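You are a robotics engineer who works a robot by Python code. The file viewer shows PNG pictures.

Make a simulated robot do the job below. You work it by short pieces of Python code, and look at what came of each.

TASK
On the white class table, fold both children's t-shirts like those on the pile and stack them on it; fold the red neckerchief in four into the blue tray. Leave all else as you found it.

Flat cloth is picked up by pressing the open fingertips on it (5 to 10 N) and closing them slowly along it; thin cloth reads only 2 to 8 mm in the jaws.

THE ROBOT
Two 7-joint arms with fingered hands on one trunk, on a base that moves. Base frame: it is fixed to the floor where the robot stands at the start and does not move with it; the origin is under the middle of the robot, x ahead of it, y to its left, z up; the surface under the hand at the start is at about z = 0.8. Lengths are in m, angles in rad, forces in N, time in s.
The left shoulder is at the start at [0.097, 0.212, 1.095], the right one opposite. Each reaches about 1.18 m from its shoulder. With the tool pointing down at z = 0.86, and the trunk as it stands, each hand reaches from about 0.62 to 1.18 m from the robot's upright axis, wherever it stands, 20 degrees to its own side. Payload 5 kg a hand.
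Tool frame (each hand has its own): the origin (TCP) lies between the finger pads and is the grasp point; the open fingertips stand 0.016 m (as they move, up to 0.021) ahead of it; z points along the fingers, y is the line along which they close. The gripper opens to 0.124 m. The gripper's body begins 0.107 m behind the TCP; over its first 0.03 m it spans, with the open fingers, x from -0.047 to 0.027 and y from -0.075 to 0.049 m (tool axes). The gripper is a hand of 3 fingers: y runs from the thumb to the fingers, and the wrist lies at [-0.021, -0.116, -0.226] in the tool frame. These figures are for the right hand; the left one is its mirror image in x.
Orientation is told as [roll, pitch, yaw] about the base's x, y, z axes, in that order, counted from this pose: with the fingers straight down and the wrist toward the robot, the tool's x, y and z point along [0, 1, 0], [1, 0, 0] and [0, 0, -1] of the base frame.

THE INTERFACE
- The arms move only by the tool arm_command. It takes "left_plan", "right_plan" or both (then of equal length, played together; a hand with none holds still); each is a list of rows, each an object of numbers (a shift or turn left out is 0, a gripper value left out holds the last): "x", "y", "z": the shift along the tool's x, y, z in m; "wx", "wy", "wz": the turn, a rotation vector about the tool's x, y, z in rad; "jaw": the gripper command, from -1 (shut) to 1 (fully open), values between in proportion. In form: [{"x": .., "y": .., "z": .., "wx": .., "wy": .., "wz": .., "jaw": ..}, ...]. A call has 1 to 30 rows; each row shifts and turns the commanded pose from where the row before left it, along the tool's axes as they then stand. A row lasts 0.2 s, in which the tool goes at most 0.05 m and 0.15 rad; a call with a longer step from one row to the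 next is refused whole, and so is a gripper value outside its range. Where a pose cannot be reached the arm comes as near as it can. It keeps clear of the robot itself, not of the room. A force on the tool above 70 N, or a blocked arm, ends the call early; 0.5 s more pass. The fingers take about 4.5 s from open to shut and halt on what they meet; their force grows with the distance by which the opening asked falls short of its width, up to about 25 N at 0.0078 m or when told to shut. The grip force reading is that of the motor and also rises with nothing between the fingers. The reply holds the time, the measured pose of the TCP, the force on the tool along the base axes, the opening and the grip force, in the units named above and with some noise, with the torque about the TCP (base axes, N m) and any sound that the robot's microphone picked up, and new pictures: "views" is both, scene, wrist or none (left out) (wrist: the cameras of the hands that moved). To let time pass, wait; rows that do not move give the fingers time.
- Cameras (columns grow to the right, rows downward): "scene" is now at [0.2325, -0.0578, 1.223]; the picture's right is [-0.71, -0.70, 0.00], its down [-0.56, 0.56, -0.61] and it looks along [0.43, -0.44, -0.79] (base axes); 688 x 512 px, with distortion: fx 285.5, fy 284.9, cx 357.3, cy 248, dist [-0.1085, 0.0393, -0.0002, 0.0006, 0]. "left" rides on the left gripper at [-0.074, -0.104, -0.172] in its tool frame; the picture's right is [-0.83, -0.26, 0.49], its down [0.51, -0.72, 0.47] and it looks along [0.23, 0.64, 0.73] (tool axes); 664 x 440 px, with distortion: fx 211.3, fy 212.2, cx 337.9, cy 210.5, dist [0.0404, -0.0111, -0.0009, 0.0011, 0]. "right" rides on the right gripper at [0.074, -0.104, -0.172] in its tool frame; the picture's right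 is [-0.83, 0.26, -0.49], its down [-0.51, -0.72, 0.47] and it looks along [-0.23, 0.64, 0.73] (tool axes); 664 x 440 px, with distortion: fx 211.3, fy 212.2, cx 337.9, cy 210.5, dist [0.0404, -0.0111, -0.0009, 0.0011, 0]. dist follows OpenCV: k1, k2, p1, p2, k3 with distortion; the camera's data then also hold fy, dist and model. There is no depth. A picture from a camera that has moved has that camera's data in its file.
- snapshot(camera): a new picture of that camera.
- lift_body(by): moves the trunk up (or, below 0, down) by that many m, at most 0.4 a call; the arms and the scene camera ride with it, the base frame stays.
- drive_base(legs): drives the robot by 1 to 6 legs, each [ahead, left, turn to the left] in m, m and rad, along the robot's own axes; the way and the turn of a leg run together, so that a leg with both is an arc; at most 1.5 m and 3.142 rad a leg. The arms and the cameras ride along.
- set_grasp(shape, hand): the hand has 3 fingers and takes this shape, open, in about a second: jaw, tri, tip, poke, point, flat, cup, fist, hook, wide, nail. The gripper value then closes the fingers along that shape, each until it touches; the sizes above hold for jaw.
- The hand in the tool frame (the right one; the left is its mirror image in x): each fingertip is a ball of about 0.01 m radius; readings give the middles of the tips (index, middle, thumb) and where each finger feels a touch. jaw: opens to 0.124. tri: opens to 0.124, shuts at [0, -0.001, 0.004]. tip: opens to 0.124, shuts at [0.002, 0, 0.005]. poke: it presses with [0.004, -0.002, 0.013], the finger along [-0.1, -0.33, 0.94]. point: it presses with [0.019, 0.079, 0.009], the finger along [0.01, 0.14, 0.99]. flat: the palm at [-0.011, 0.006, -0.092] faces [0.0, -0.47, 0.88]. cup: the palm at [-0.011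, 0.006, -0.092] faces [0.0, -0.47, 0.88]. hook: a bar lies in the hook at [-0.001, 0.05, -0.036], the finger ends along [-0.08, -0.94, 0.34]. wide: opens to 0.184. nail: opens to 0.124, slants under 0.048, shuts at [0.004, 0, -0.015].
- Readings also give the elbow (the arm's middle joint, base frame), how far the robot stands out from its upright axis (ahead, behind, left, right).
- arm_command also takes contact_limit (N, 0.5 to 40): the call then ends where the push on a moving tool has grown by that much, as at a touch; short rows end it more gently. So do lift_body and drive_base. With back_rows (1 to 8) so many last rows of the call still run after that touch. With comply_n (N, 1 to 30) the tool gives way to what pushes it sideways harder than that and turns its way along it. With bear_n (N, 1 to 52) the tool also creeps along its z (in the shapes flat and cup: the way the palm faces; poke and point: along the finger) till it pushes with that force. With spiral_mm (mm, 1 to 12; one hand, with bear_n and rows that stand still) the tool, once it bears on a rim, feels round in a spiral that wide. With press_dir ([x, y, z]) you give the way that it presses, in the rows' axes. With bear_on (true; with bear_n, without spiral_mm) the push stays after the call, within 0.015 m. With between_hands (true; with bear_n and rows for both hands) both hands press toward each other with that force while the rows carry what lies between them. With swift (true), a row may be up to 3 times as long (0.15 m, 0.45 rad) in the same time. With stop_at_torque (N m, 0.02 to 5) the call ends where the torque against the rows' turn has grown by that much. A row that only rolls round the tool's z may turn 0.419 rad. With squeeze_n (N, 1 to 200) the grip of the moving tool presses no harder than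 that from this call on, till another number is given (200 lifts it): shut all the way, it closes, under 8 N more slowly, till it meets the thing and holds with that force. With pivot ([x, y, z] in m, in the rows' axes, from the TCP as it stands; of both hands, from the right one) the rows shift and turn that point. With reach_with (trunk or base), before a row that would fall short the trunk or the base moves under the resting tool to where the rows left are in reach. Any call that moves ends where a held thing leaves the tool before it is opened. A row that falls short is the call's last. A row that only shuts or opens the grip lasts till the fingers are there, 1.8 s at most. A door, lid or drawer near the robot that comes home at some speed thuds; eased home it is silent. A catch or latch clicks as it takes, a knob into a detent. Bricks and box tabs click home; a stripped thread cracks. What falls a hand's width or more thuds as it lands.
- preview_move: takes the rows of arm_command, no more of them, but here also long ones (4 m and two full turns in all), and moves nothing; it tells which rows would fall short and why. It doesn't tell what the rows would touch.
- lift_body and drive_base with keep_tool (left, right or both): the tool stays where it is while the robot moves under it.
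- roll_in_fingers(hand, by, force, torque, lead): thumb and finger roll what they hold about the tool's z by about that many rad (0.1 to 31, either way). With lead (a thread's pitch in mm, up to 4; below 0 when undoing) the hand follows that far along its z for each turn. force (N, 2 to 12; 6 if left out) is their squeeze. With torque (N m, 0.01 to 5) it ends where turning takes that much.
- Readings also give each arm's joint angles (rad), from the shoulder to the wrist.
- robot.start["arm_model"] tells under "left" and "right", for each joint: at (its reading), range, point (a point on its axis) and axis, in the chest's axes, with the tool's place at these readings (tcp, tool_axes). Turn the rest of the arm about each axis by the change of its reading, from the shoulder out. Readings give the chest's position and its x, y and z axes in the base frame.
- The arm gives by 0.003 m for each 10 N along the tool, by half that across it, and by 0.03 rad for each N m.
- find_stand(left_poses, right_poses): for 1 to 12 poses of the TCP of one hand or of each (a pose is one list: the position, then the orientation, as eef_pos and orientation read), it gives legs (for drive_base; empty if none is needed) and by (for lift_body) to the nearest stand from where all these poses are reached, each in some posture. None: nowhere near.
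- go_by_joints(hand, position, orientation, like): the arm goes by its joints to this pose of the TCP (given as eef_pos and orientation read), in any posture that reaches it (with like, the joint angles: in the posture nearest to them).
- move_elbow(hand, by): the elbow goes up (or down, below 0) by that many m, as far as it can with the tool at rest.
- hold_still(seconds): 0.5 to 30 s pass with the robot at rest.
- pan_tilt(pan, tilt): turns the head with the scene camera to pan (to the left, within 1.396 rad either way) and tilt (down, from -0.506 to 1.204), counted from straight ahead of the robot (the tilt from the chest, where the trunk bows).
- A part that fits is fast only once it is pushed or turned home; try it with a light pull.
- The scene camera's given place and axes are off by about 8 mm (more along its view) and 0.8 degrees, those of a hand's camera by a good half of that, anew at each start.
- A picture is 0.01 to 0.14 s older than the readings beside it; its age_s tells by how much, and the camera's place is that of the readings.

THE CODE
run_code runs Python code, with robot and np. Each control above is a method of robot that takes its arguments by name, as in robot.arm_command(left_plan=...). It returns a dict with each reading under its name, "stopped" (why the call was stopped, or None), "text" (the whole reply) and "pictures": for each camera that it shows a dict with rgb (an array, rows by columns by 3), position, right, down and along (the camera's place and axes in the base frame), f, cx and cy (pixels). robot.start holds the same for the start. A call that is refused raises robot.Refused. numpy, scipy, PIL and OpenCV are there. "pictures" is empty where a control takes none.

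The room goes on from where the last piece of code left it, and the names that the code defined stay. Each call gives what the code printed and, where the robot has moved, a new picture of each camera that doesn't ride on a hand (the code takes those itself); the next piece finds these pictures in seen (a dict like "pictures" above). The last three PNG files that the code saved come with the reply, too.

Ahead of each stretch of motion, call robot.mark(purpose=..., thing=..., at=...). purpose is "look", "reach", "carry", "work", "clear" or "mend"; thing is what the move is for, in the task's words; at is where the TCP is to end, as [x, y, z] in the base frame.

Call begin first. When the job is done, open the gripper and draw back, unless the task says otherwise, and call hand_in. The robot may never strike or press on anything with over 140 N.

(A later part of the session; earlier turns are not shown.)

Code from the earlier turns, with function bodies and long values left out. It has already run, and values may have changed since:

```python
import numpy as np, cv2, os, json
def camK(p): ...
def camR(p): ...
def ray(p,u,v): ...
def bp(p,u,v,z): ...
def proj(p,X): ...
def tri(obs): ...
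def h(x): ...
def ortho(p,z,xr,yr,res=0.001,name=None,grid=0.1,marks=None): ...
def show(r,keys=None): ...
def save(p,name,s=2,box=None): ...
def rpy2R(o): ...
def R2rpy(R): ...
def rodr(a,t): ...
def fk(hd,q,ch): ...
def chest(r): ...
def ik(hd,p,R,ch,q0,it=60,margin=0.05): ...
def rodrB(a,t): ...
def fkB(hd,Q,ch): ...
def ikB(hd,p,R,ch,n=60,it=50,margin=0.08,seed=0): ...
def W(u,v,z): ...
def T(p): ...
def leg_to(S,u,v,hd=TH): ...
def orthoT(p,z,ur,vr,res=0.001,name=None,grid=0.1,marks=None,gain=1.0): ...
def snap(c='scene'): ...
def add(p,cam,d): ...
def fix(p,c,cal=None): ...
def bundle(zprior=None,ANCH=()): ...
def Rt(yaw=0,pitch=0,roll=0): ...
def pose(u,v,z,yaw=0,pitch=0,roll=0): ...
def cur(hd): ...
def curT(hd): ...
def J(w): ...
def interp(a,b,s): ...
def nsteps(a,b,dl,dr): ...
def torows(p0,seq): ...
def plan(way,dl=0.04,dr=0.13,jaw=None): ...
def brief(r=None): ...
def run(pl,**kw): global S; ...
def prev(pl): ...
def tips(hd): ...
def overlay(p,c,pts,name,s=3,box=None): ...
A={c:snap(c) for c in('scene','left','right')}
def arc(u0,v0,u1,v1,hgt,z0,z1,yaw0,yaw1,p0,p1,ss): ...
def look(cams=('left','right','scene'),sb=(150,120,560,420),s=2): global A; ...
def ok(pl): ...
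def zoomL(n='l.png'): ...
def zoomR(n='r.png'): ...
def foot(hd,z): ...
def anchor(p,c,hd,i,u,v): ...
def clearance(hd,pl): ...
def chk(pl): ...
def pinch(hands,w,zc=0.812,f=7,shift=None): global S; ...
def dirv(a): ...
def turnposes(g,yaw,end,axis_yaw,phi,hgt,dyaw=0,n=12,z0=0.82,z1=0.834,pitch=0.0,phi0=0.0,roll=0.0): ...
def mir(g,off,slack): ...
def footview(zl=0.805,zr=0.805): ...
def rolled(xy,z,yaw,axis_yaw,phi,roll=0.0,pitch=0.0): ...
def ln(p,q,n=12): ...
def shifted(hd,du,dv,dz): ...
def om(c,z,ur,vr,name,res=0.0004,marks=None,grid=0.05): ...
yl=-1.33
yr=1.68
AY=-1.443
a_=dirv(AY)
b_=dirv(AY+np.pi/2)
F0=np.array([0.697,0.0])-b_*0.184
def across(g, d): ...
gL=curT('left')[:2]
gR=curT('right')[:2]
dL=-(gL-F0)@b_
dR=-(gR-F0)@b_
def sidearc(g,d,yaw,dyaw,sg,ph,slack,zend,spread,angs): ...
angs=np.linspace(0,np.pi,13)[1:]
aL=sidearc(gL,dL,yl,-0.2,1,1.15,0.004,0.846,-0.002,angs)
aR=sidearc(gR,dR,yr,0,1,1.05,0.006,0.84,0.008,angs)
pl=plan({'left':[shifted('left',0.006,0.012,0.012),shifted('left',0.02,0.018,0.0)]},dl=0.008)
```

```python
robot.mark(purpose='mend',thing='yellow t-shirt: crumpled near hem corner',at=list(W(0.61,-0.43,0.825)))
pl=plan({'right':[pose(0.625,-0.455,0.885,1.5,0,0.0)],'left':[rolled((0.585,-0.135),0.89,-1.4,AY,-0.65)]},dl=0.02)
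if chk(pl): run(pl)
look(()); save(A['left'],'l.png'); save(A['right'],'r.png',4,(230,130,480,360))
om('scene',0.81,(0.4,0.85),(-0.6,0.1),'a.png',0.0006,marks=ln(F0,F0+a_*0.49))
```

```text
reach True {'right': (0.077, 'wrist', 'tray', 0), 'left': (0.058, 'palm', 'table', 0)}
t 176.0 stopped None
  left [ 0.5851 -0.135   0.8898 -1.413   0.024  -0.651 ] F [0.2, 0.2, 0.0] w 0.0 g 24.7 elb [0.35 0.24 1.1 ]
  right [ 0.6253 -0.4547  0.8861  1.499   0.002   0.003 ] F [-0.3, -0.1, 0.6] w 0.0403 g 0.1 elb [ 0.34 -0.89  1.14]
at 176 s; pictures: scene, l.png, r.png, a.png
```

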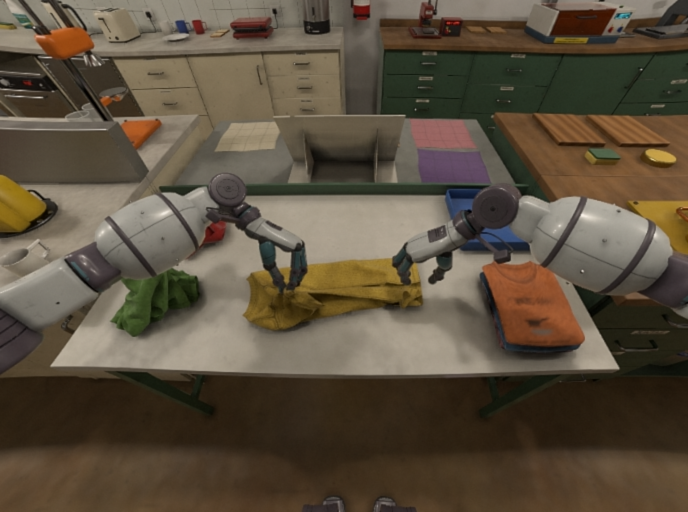

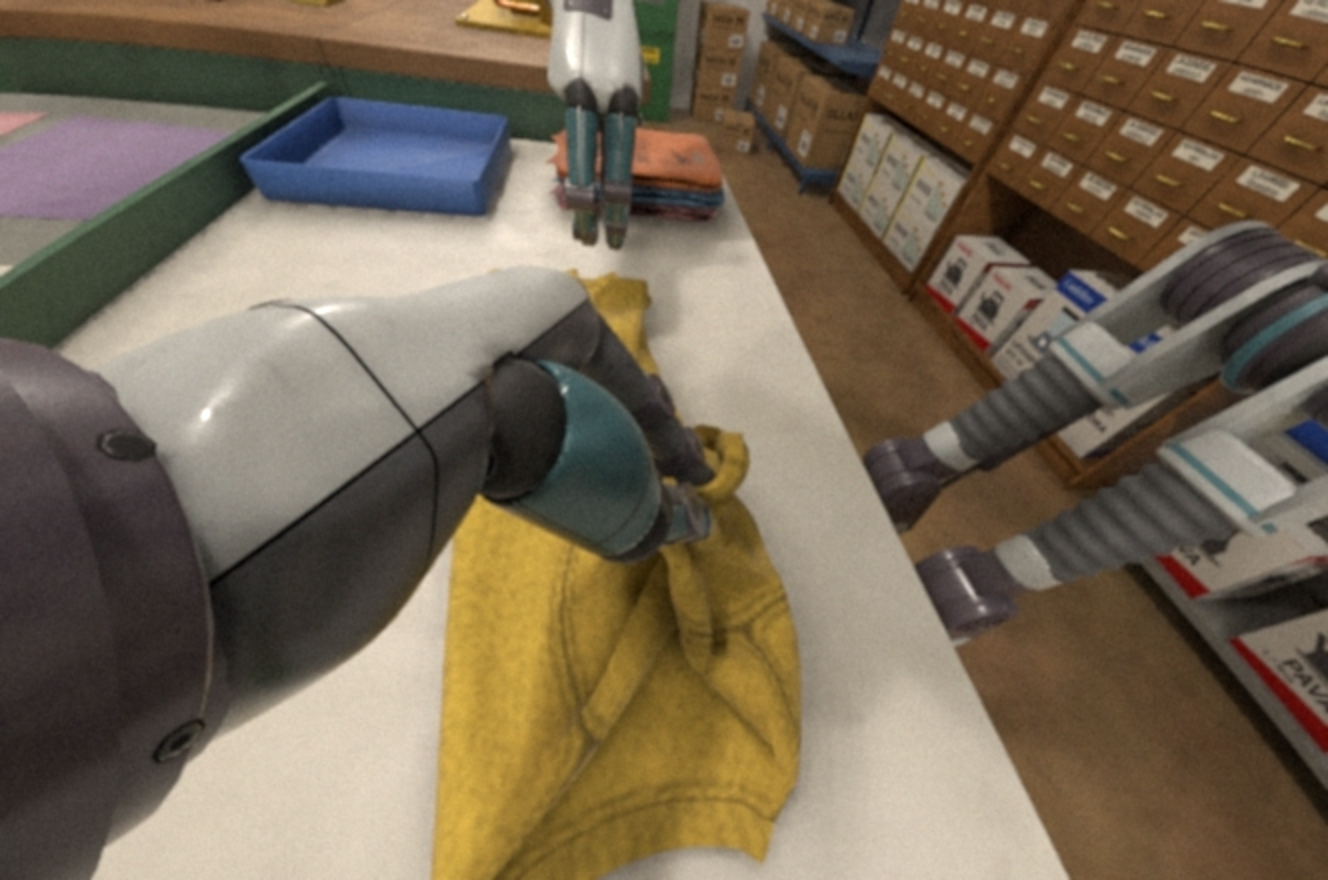

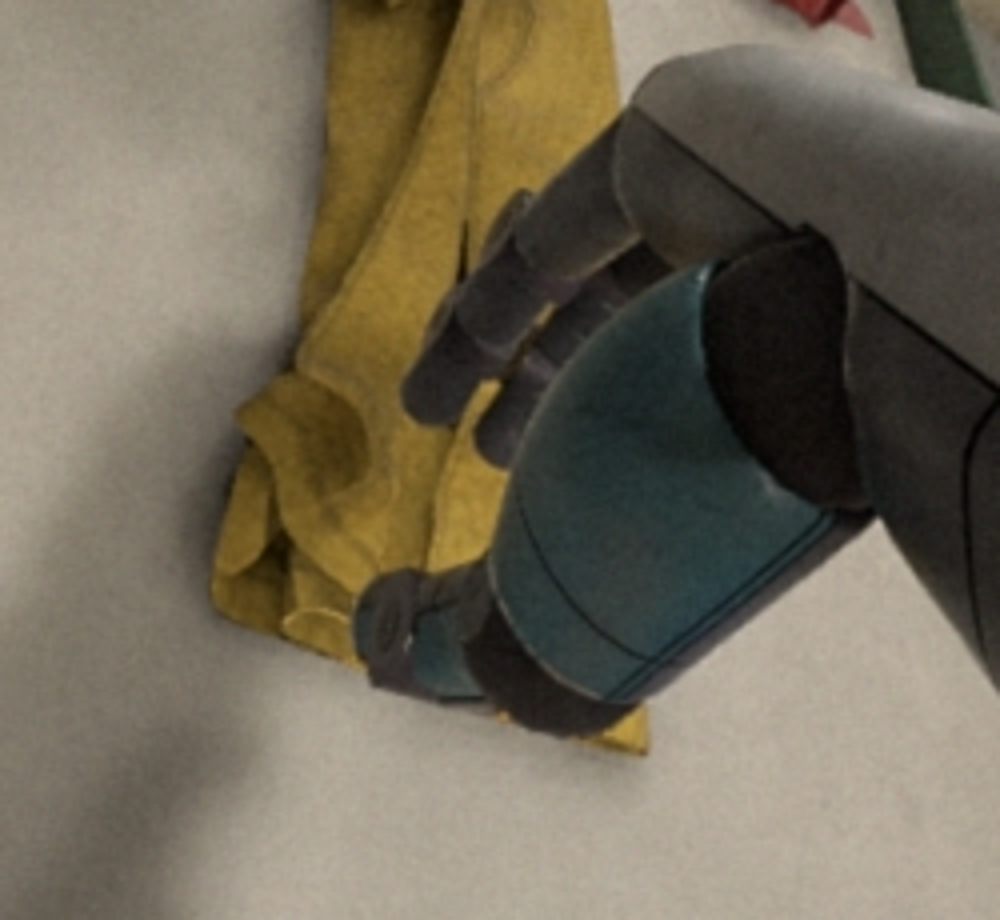

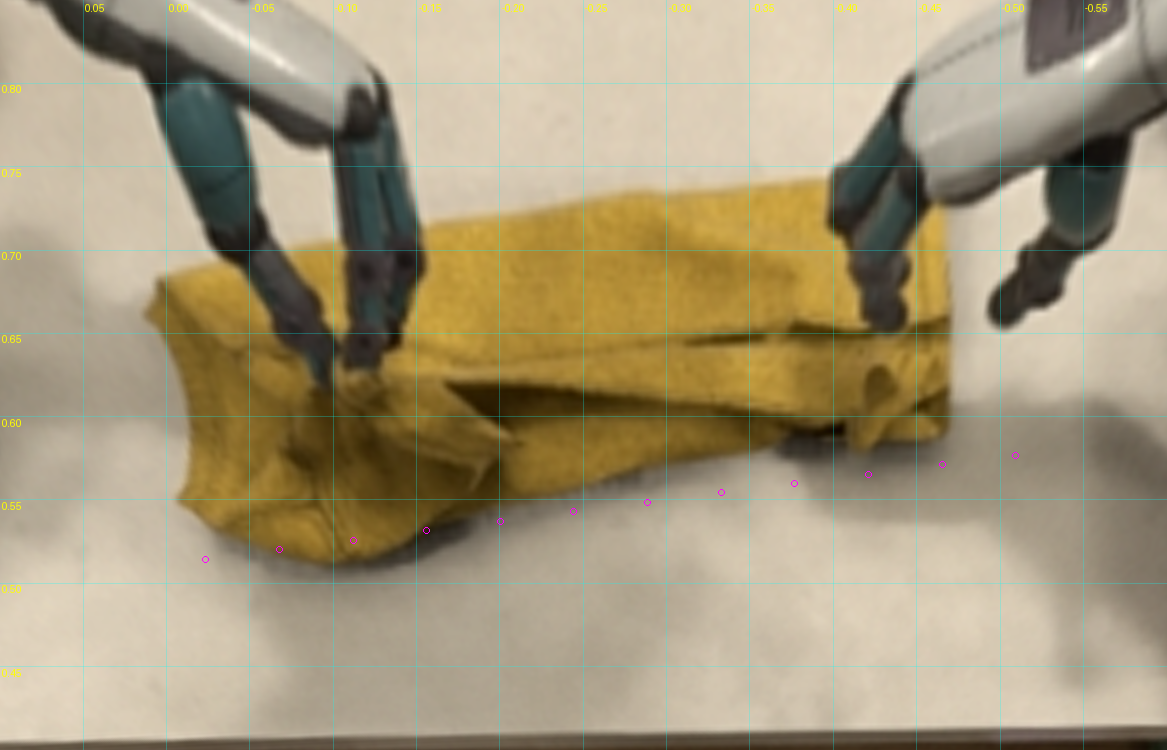

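```python
run(plan({'right':[pose(0.598,-0.418,0.85,1.6,0.01),pose(0.598,-0.418,0.827,1.6,0.01)]},dl=[0.018,0.008],jaw={'right':J(0.04)}),contact_limit=3)
S=robot.arm_command(right_plan=[{'jaw':-1}]*9); brief()
pl=plan({'left':[rolled((0.52,-0.15),0.905,-1.35,AY,-0.35),rolled((0.46,-0.163),0.87,-1.33,AY,-0.1),rolled((0.432,-0.168),0.83,-1.33,AY,0.0)],
         'right':[pose(0.57,-0.428,0.86,1.64),pose(0.535,-0.438,0.85,1.68),pose(0.512,-0.443,0.828,1.68)]},dl=0.016)
if chk(pl): run(pl)
look(()); save(A['left'],'l.png'); save(A['right'],'r.png',4,(230,130,480,360))
om('scene',0.81,(0.35,0.85),(-0.6,0.1),'a.png',0.0006,marks=ln(F0,F0+a_*0.49))
```

```text
t 179.8 stopped None
  left [ 0.5852 -0.135   0.8899 -1.413   0.024  -0.651 ] F [0.6, 0.1, -0.3] w 0.0 g 24.9 elb [0.35 0.24 1.1 ]
  right [ 0.5974 -0.4172  0.8266  1.595   0.005   0.003 ] F [0.2, 0.2, 1.5] w 0.0403 g 0.1 elb [ 0.34 -0.87  1.11]
t 183.6 stopped None
  left [ 0.5851 -0.1352  0.8899 -1.413   0.024  -0.651 ] F [0.4, -0.4, -0.4] w 0.0 g 25.0 elb [0.35 0.24 1.1 ]
  right [ 0.5973 -0.4169  0.8268  1.597   0.005   0.004 ] F [0.4, 1.1, 1.5] w 0.0 g 24.8 elb [ 0.34 -0.87  1.11]
reach True {'left': (0.108, 'palm', 'table', 13), 'right': (0.106, 'palm', 'table', 13)}
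t 186.9 stopped None
  left [ 0.4324 -0.1678  0.8295 -1.325   0.005   0.005 ] F [0.3, -0.6, -0.1] w 0.0 g 25.1 elb [0.21 0.33 1.14]
  right [ 0.5127 -0.4436  0.8276  1.682   0.002  -0.002 ] F [0.4, 0.8, 0.6] w 0.0 g 24.9 elb [ 0.3  -0.91  1.13]
at 187 s; pictures: scene, l.png, r.png, a.png
```

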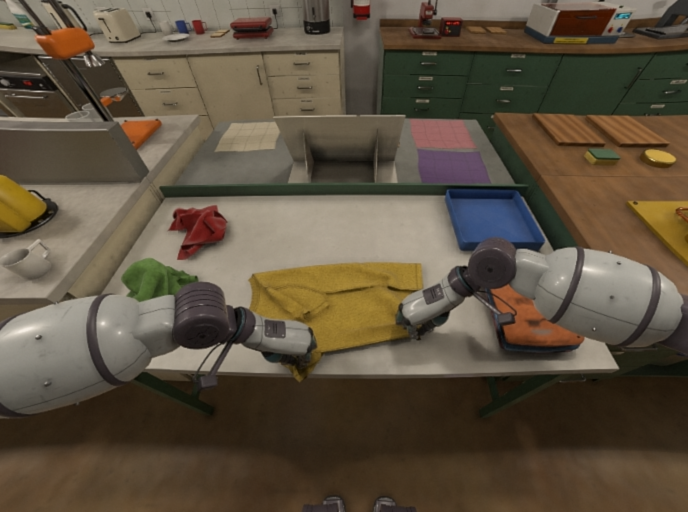

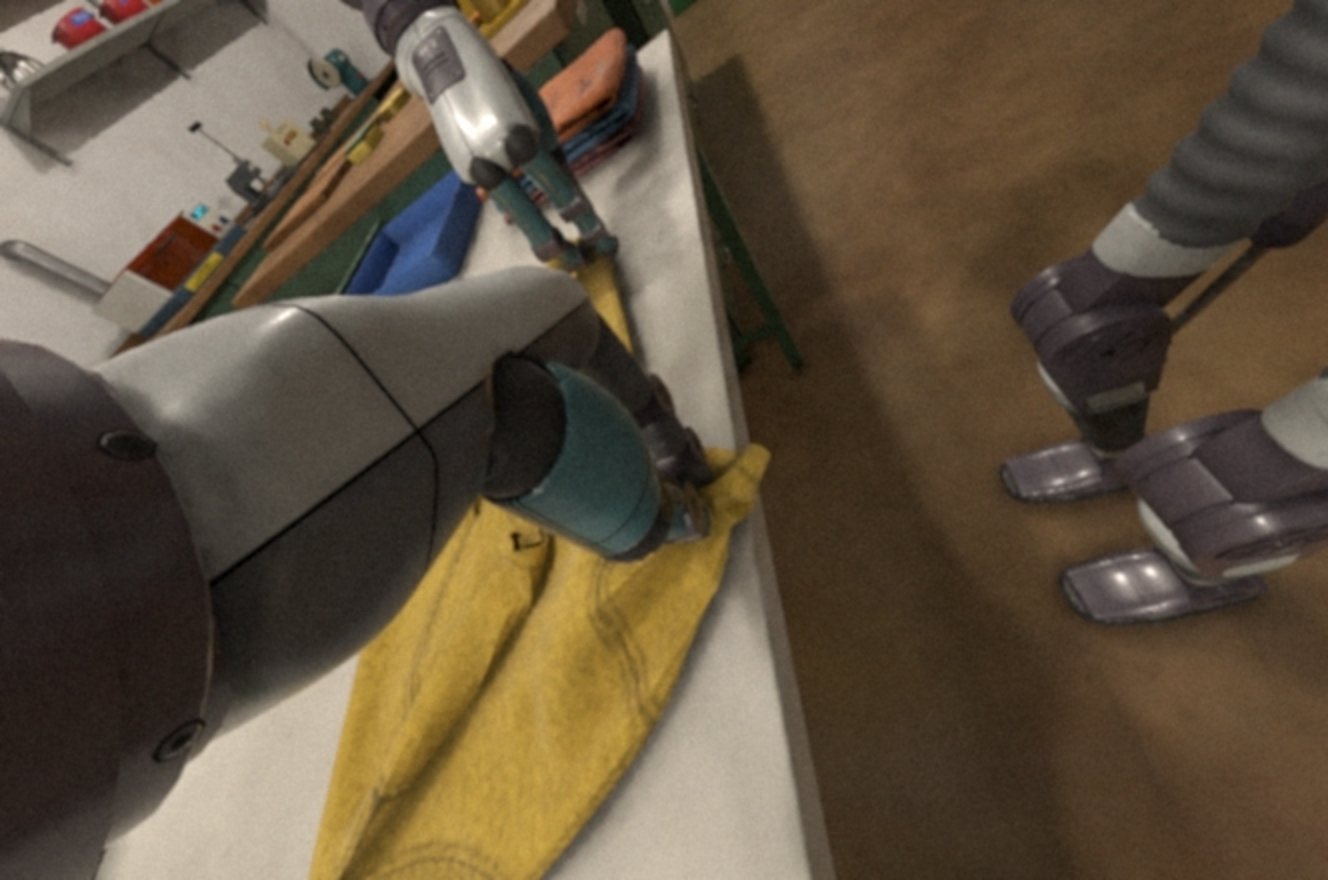

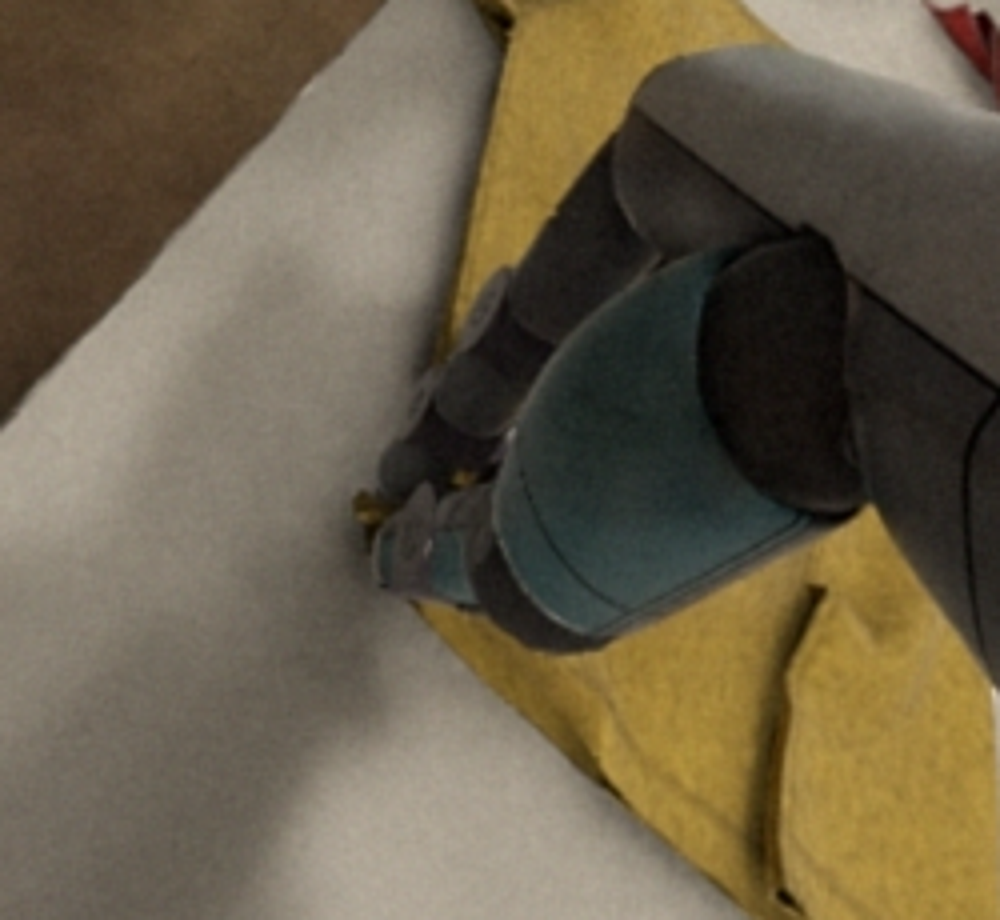

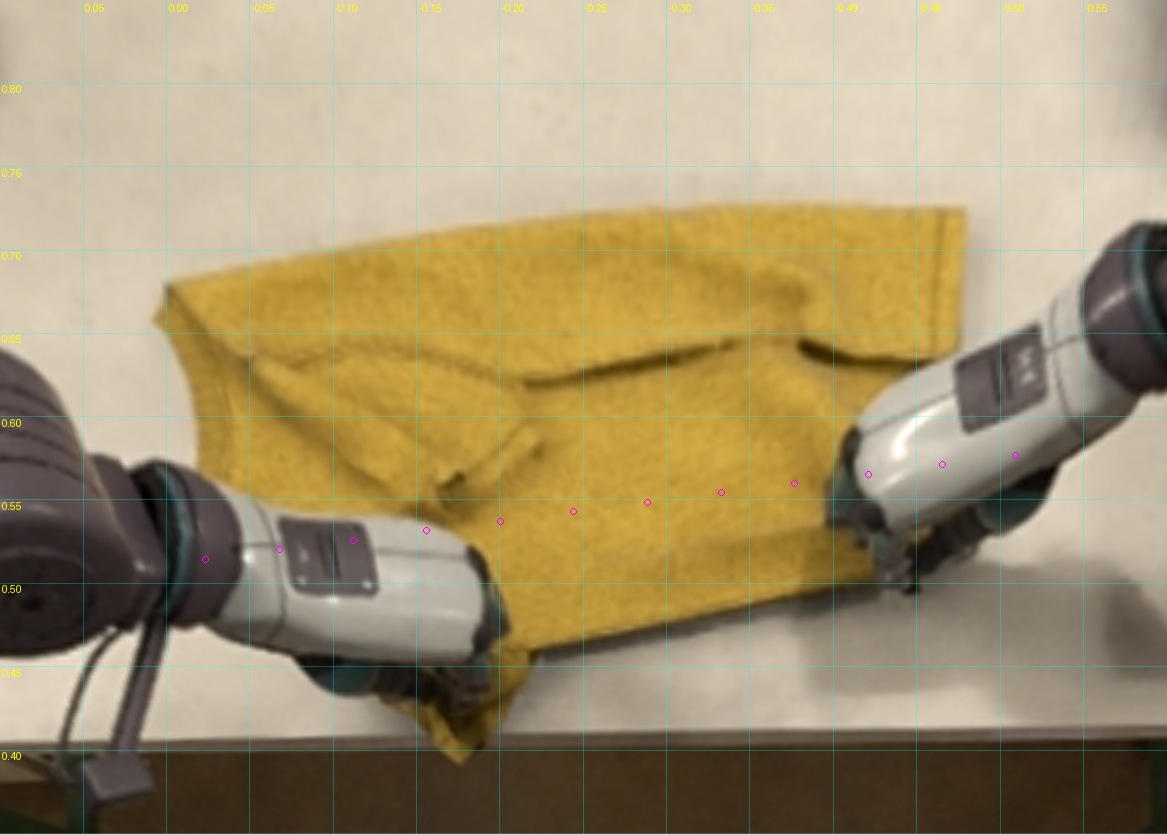

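```python
run(plan({'left':[pose(0.432,-0.168,0.812,-1.33,0.0)],'right':[pose(0.513,-0.4436,0.816,1.68,0.0)]},dl=0.004),contact_limit=3)
S=robot.arm_command(left_plan=[{}]*3+[{'jaw':J(0.04),'y':-0.0025}]*8,right_plan=[{}]*3+[{'jaw':J(0.04),'y':-0.0025}]*8,bear_n=3); brief()
wl=[shifted('left',0,0,0.035),pose(0.66,-0.09,0.86,-1.4,0.012),pose(0.665,-0.09,0.835,-1.4,0.012)]
wr=[shifted('right',0,0,0.035),pose(0.685,-0.43,0.86,1.6,0.012),pose(0.69,-0.43,0.838,1.6,0.012)]
pl=plan({'left':wl,'right':wr},dl=[0.015,0.04,0.015])
if chk(pl): run(pl)
look(()); save(A['left'],'l.png'); save(A['right'],'r.png')
om('scene',0.81,(0.35,0.85),(-0.6,0.1),'a.png',0.0006)
```

```text
t 188.5 stopped stopped in row 5 (right hand): the force on the tool changed by as much as was asked; the commanded pose now lies on the row's line, as far along as the tool got
  left [ 0.4319 -0.1685  0.8198 -1.325   0.003   0.003 ] F [0.3, -0.6, -0.2] w 0.0 g 25.3 elb [0.21 0.33 1.13]
  right [ 0.5127 -0.443   0.8218  1.682   0.002   0.    ] F [0.4, 0.4, 2.2] w 0.0 g 24.4 elb [ 0.29 -0.91  1.13]
t 191.2 stopped None
  left [ 0.4274 -0.1487  0.8173 -1.325   0.003   0.003 ] F [0.1, -0.5, 0.4] w 0.041 g 0.0 elb [0.2  0.34 1.15]
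  right [ 0.5151 -0.4633  0.8198  1.682   0.     -0.002 ] F [0.3, 0.7, 2.5] w 0.0399 g 0.0 elb [ 0.28 -0.92  1.13]
reach True {'left': (0.107, 'palm', 'table', 0), 'right': (0.109, 'palm', 'table', 0)}
t 194.4 stopped None
  left [ 0.6663 -0.0918  0.8339 -1.407   0.011  -0.    ] F [0.3, -0.3, -0.1] w 0.041 g 0.1 elb [0.31 0.28 1.12]
  right [ 0.6904 -0.4305  0.8366  1.6     0.017  -0.002 ] F [0.1, -0.1, 0.4] w 0.0399 g 0.0 elb [ 0.39 -0.84  1.11]
at 194 s; pictures: scene, l.png, r.png, a.png
```

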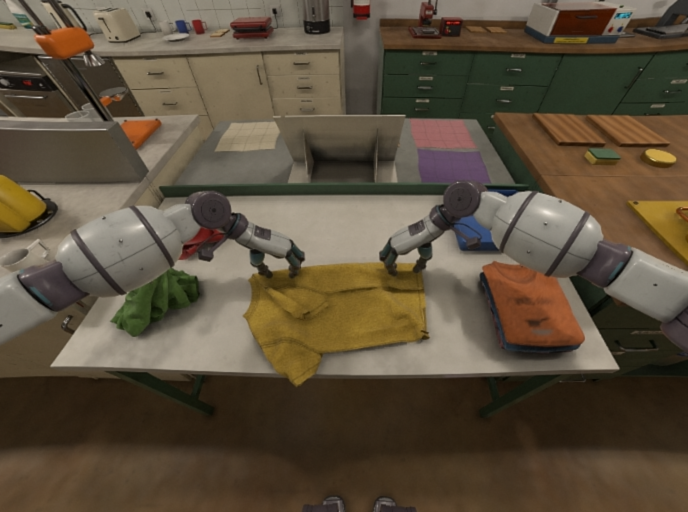

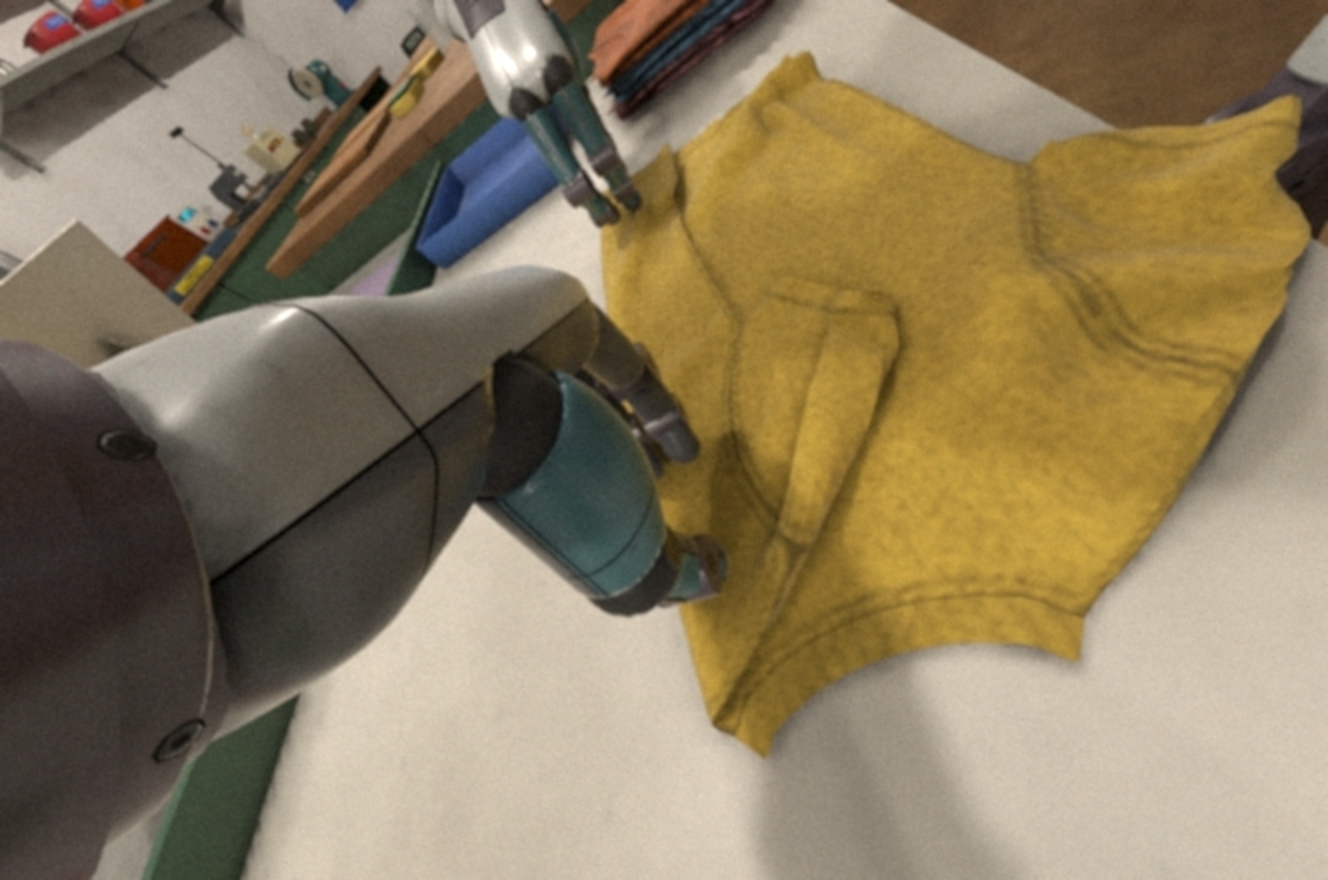

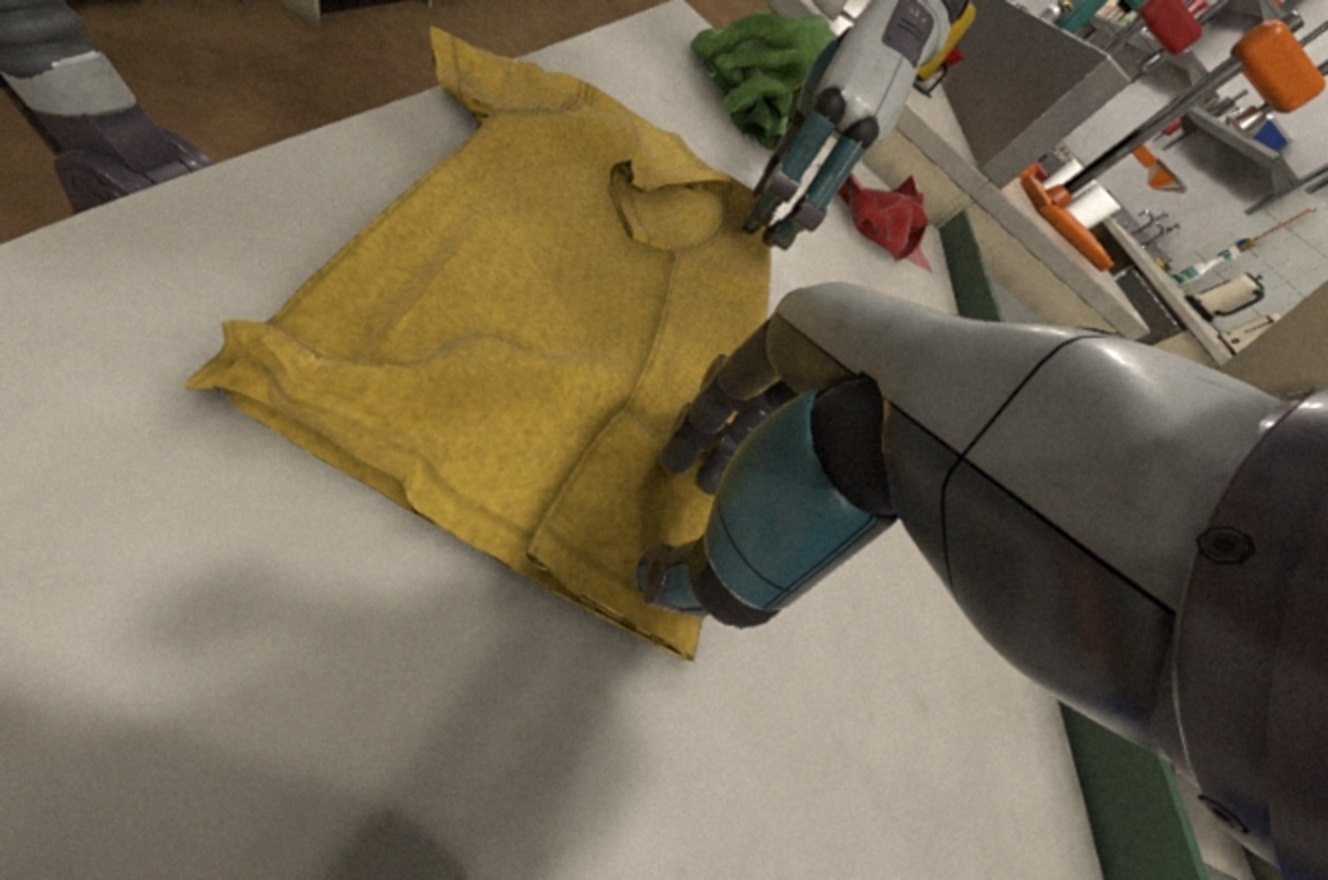

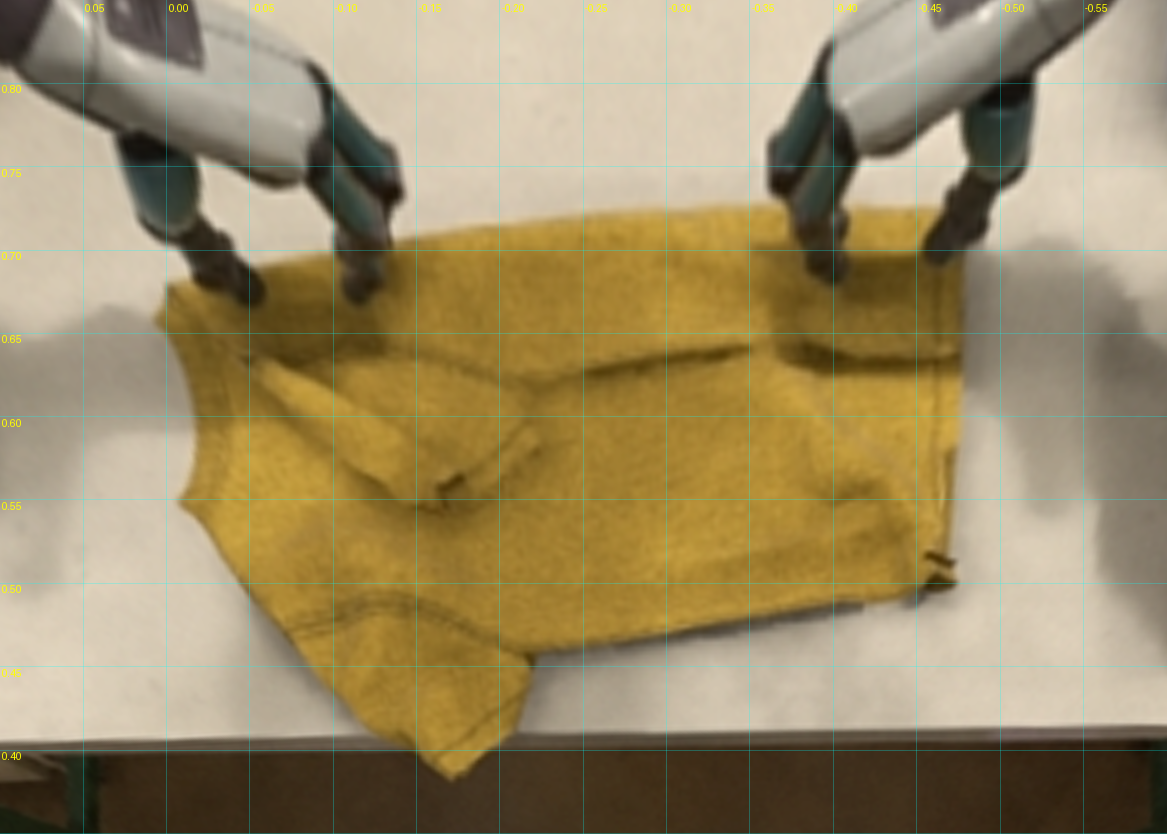

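```python
robot.mark(purpose='work',thing='yellow t-shirt: slide it back from the edge',at=list(W(0.775,-0.075,0.82)))
run(plan({'left':[pose(0.67,-0.088,0.812,-1.4,0.012)],'right':[pose(0.70,-0.432,0.816,1.6,0.012)]},dl=0.004),contact_limit=2.5)
def flatrows(pl):
    for k in pl:
        for r_ in pl[k]: r_['z']=0.0
    return pl
zl=curT('left')[2]; zr=curT('right')[2]
pl=flatrows(plan({'left':[pose(0.782,-0.076,zl,-1.5,0.012)],'right':[pose(0.785,-0.424,zr,1.56,0.012)]},dl=0.01))
S=robot.arm_command(left_plan=[{}]*3+pl['left_plan'],right_plan=[{}]*3+pl['right_plan'],bear_n=3); brief()
run(plan({'left':[shifted('left',0,0,0.03),pose(0.60,-0.04,0.90,-1.3)],'right':[shifted('right',0,0,0.03),pose(0.64,-0.49,0.90,1.6)]},dl=[0.015,0.04]))
look(()); save(A['left'],'l.png'); save(A['right'],'r.png')
om('scene',0.808,(0.42,0.9),(-0.6,0.1),'a.png',0.0006)
```

```text
t 196.1 stopped stopped in row 6 (right hand): the force on the tool changed by as much as was asked; the commanded pose now lies on the row's line, as far along as the tool got
  left [ 0.6682 -0.0887  0.8188 -1.398   0.011   0.    ] F [0.5, -0.2, 1.8] w 0.0403 g 0.1 elb [0.31 0.28 1.11]
  right [ 0.6965 -0.4302  0.8227  1.6     0.007   0.    ] F [-0.2, 0.1, 2.1] w 0.0403 g 0.0 elb [ 0.39 -0.83  1.1 ]
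t 199.6 stopped None
  left [ 0.7806 -0.0763  0.8183 -1.501   0.009  -0.005 ] F [-0.2, -0.3, 3.4] w 0.0365 g 0.1 elb [0.39 0.21 1.1 ]
  right [ 0.7849 -0.4252  0.8229  1.562   0.01    0.005 ] F [0.0, 1.2, 2.8] w 0.0395 g 0.1 elb [ 0.43 -0.78  1.1 ]
t 202.3 stopped None
  left [ 0.5995 -0.0402  0.8979 -1.301  -0.004   0.004 ] F [0.6, -0.2, 0.3] w 0.0414 g 0.1 elb [0.23 0.34 1.18]
  right [ 0.6387 -0.4891  0.9001  1.598   0.002  -0.002 ] F [0.2, 0.4, 0.4] w 0.0399 g 0.2 elb [ 0.33 -0.9   1.14]
at 202 s; pictures: scene, l.png, r.png, a.png
```

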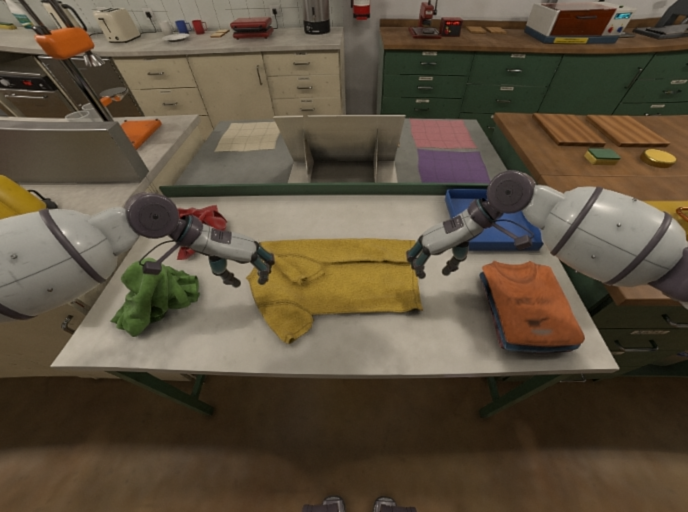

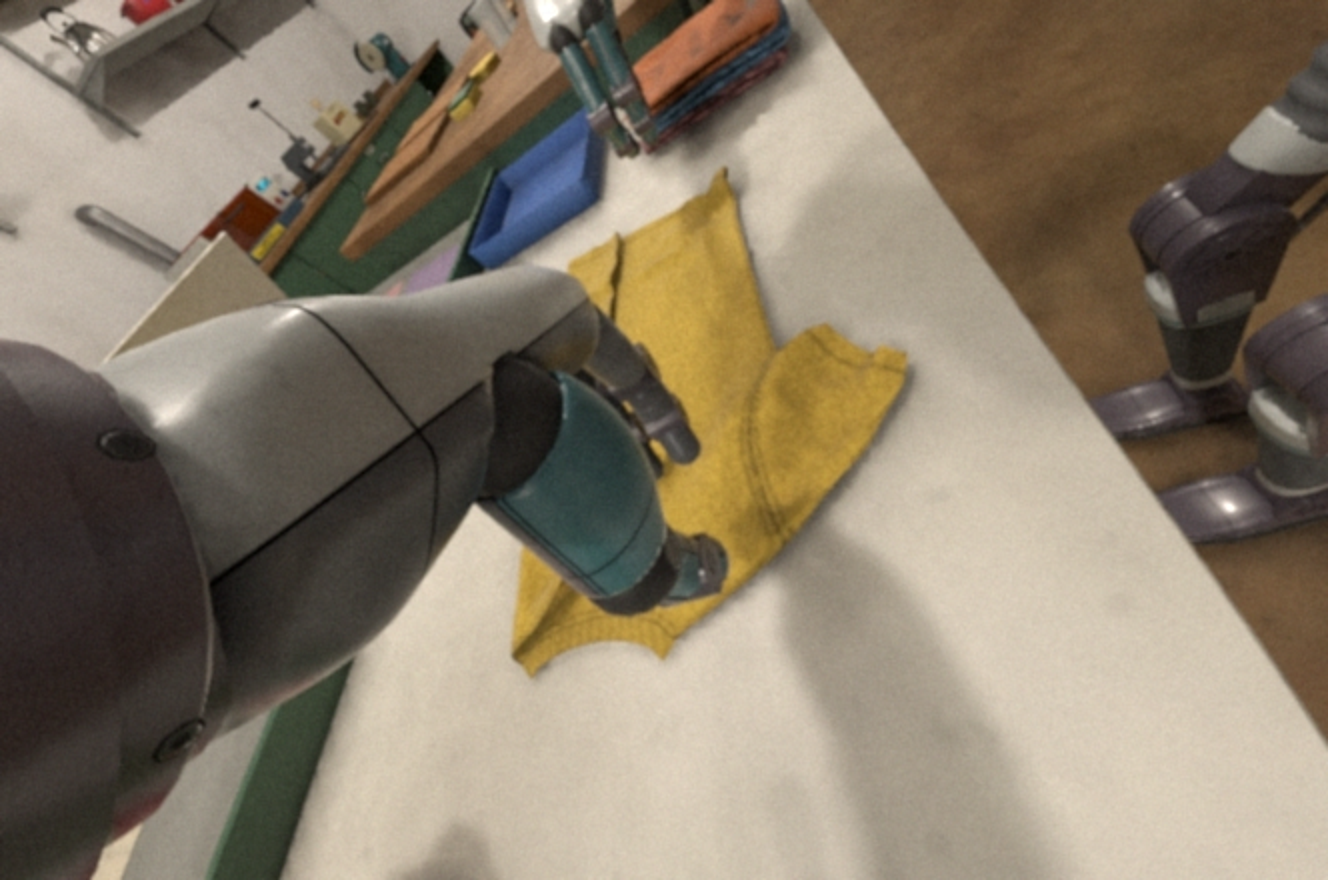

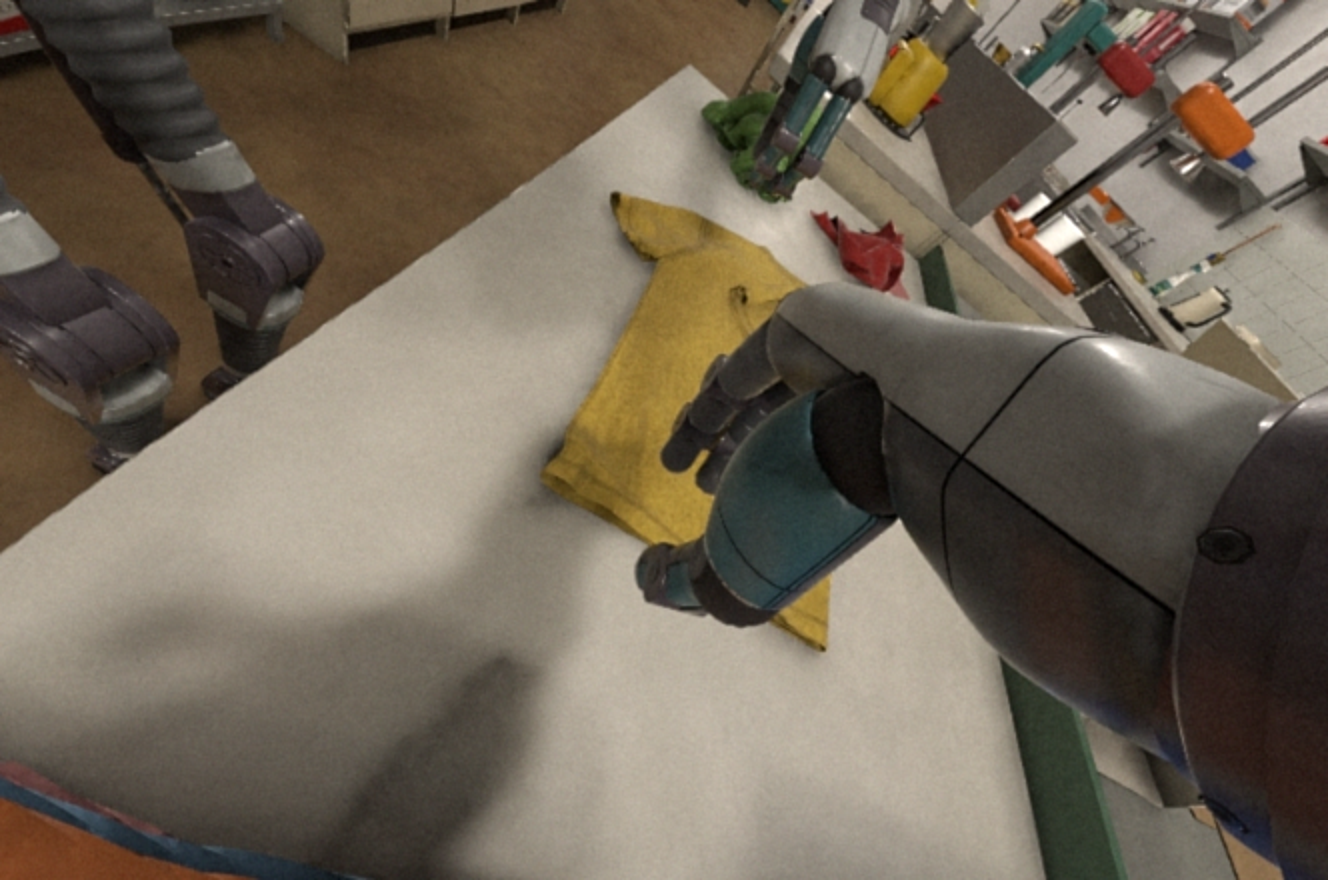

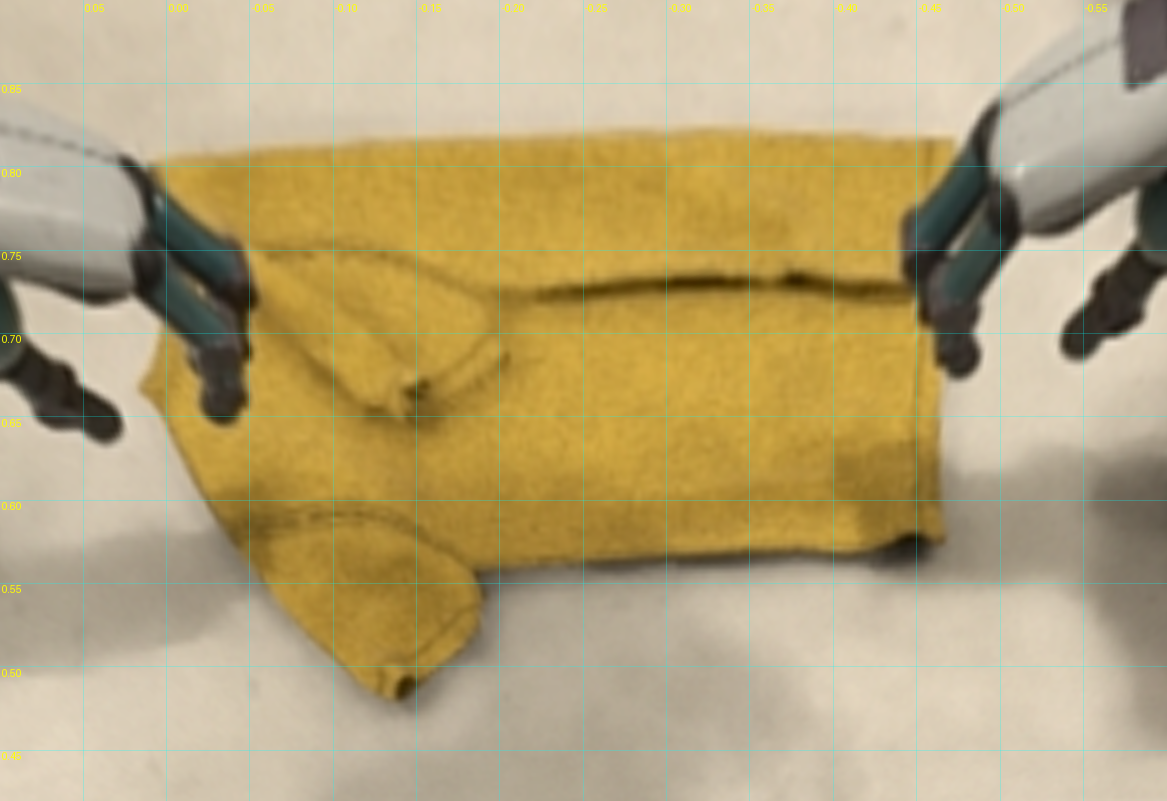

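```python
robot.mark(purpose='reach',thing='yellow t-shirt, near cuff and hem corner',at=list(W(0.51,-0.14,0.82)))
S=robot.set_grasp(shape='tip',hand='right')
gL=np.array([0.508,-0.139]); yl=-1.29; gR=np.array([0.579,-0.43]); yr=1.58; rr=-0.55
pl=plan({'left':[pose(*gL,0.87,yl,0.012),pose(*gL,0.842,yl,0.012)],'right':[pose(*gR,0.87,yr,0.01,rr),pose(*gR,0.842,yr,0.01,rr)]},dl=[0.012,0.006],jaw={'left':J(0.033),'right':J(0.035)})
if chk(pl): run(pl)
look(())
om('left',0.807,(0.44,0.6),(-0.24,-0.04),'l.png',0.0002,grid=0.02,marks=tips('left'))
om('right',0.807,(0.52,0.68),(-0.52,-0.32),'r.png',0.0002,grid=0.02,marks=tips('right'))
```

```text
reach True {'left': (0.12, 'palm', 'table', 16), 'right': (0.101, 'palm', 'table', 16)}
t 208.0 stopped None
  left [ 0.5091 -0.1387  0.8406 -1.292   0.017  -0.002 ] F [0.4, -0.3, -0.1] w 0.0308 g 0.1 elb [0.23 0.32 1.14]
  right [ 0.5808 -0.4294  0.8399  1.583   0.014  -0.548 ] F [0.1, 0.0, 0.7] w 0.0319 g 0.0 elb [ 0.26 -0.92  1.1 ]
at 208 s; pictures: scene, l.png, r.png
```

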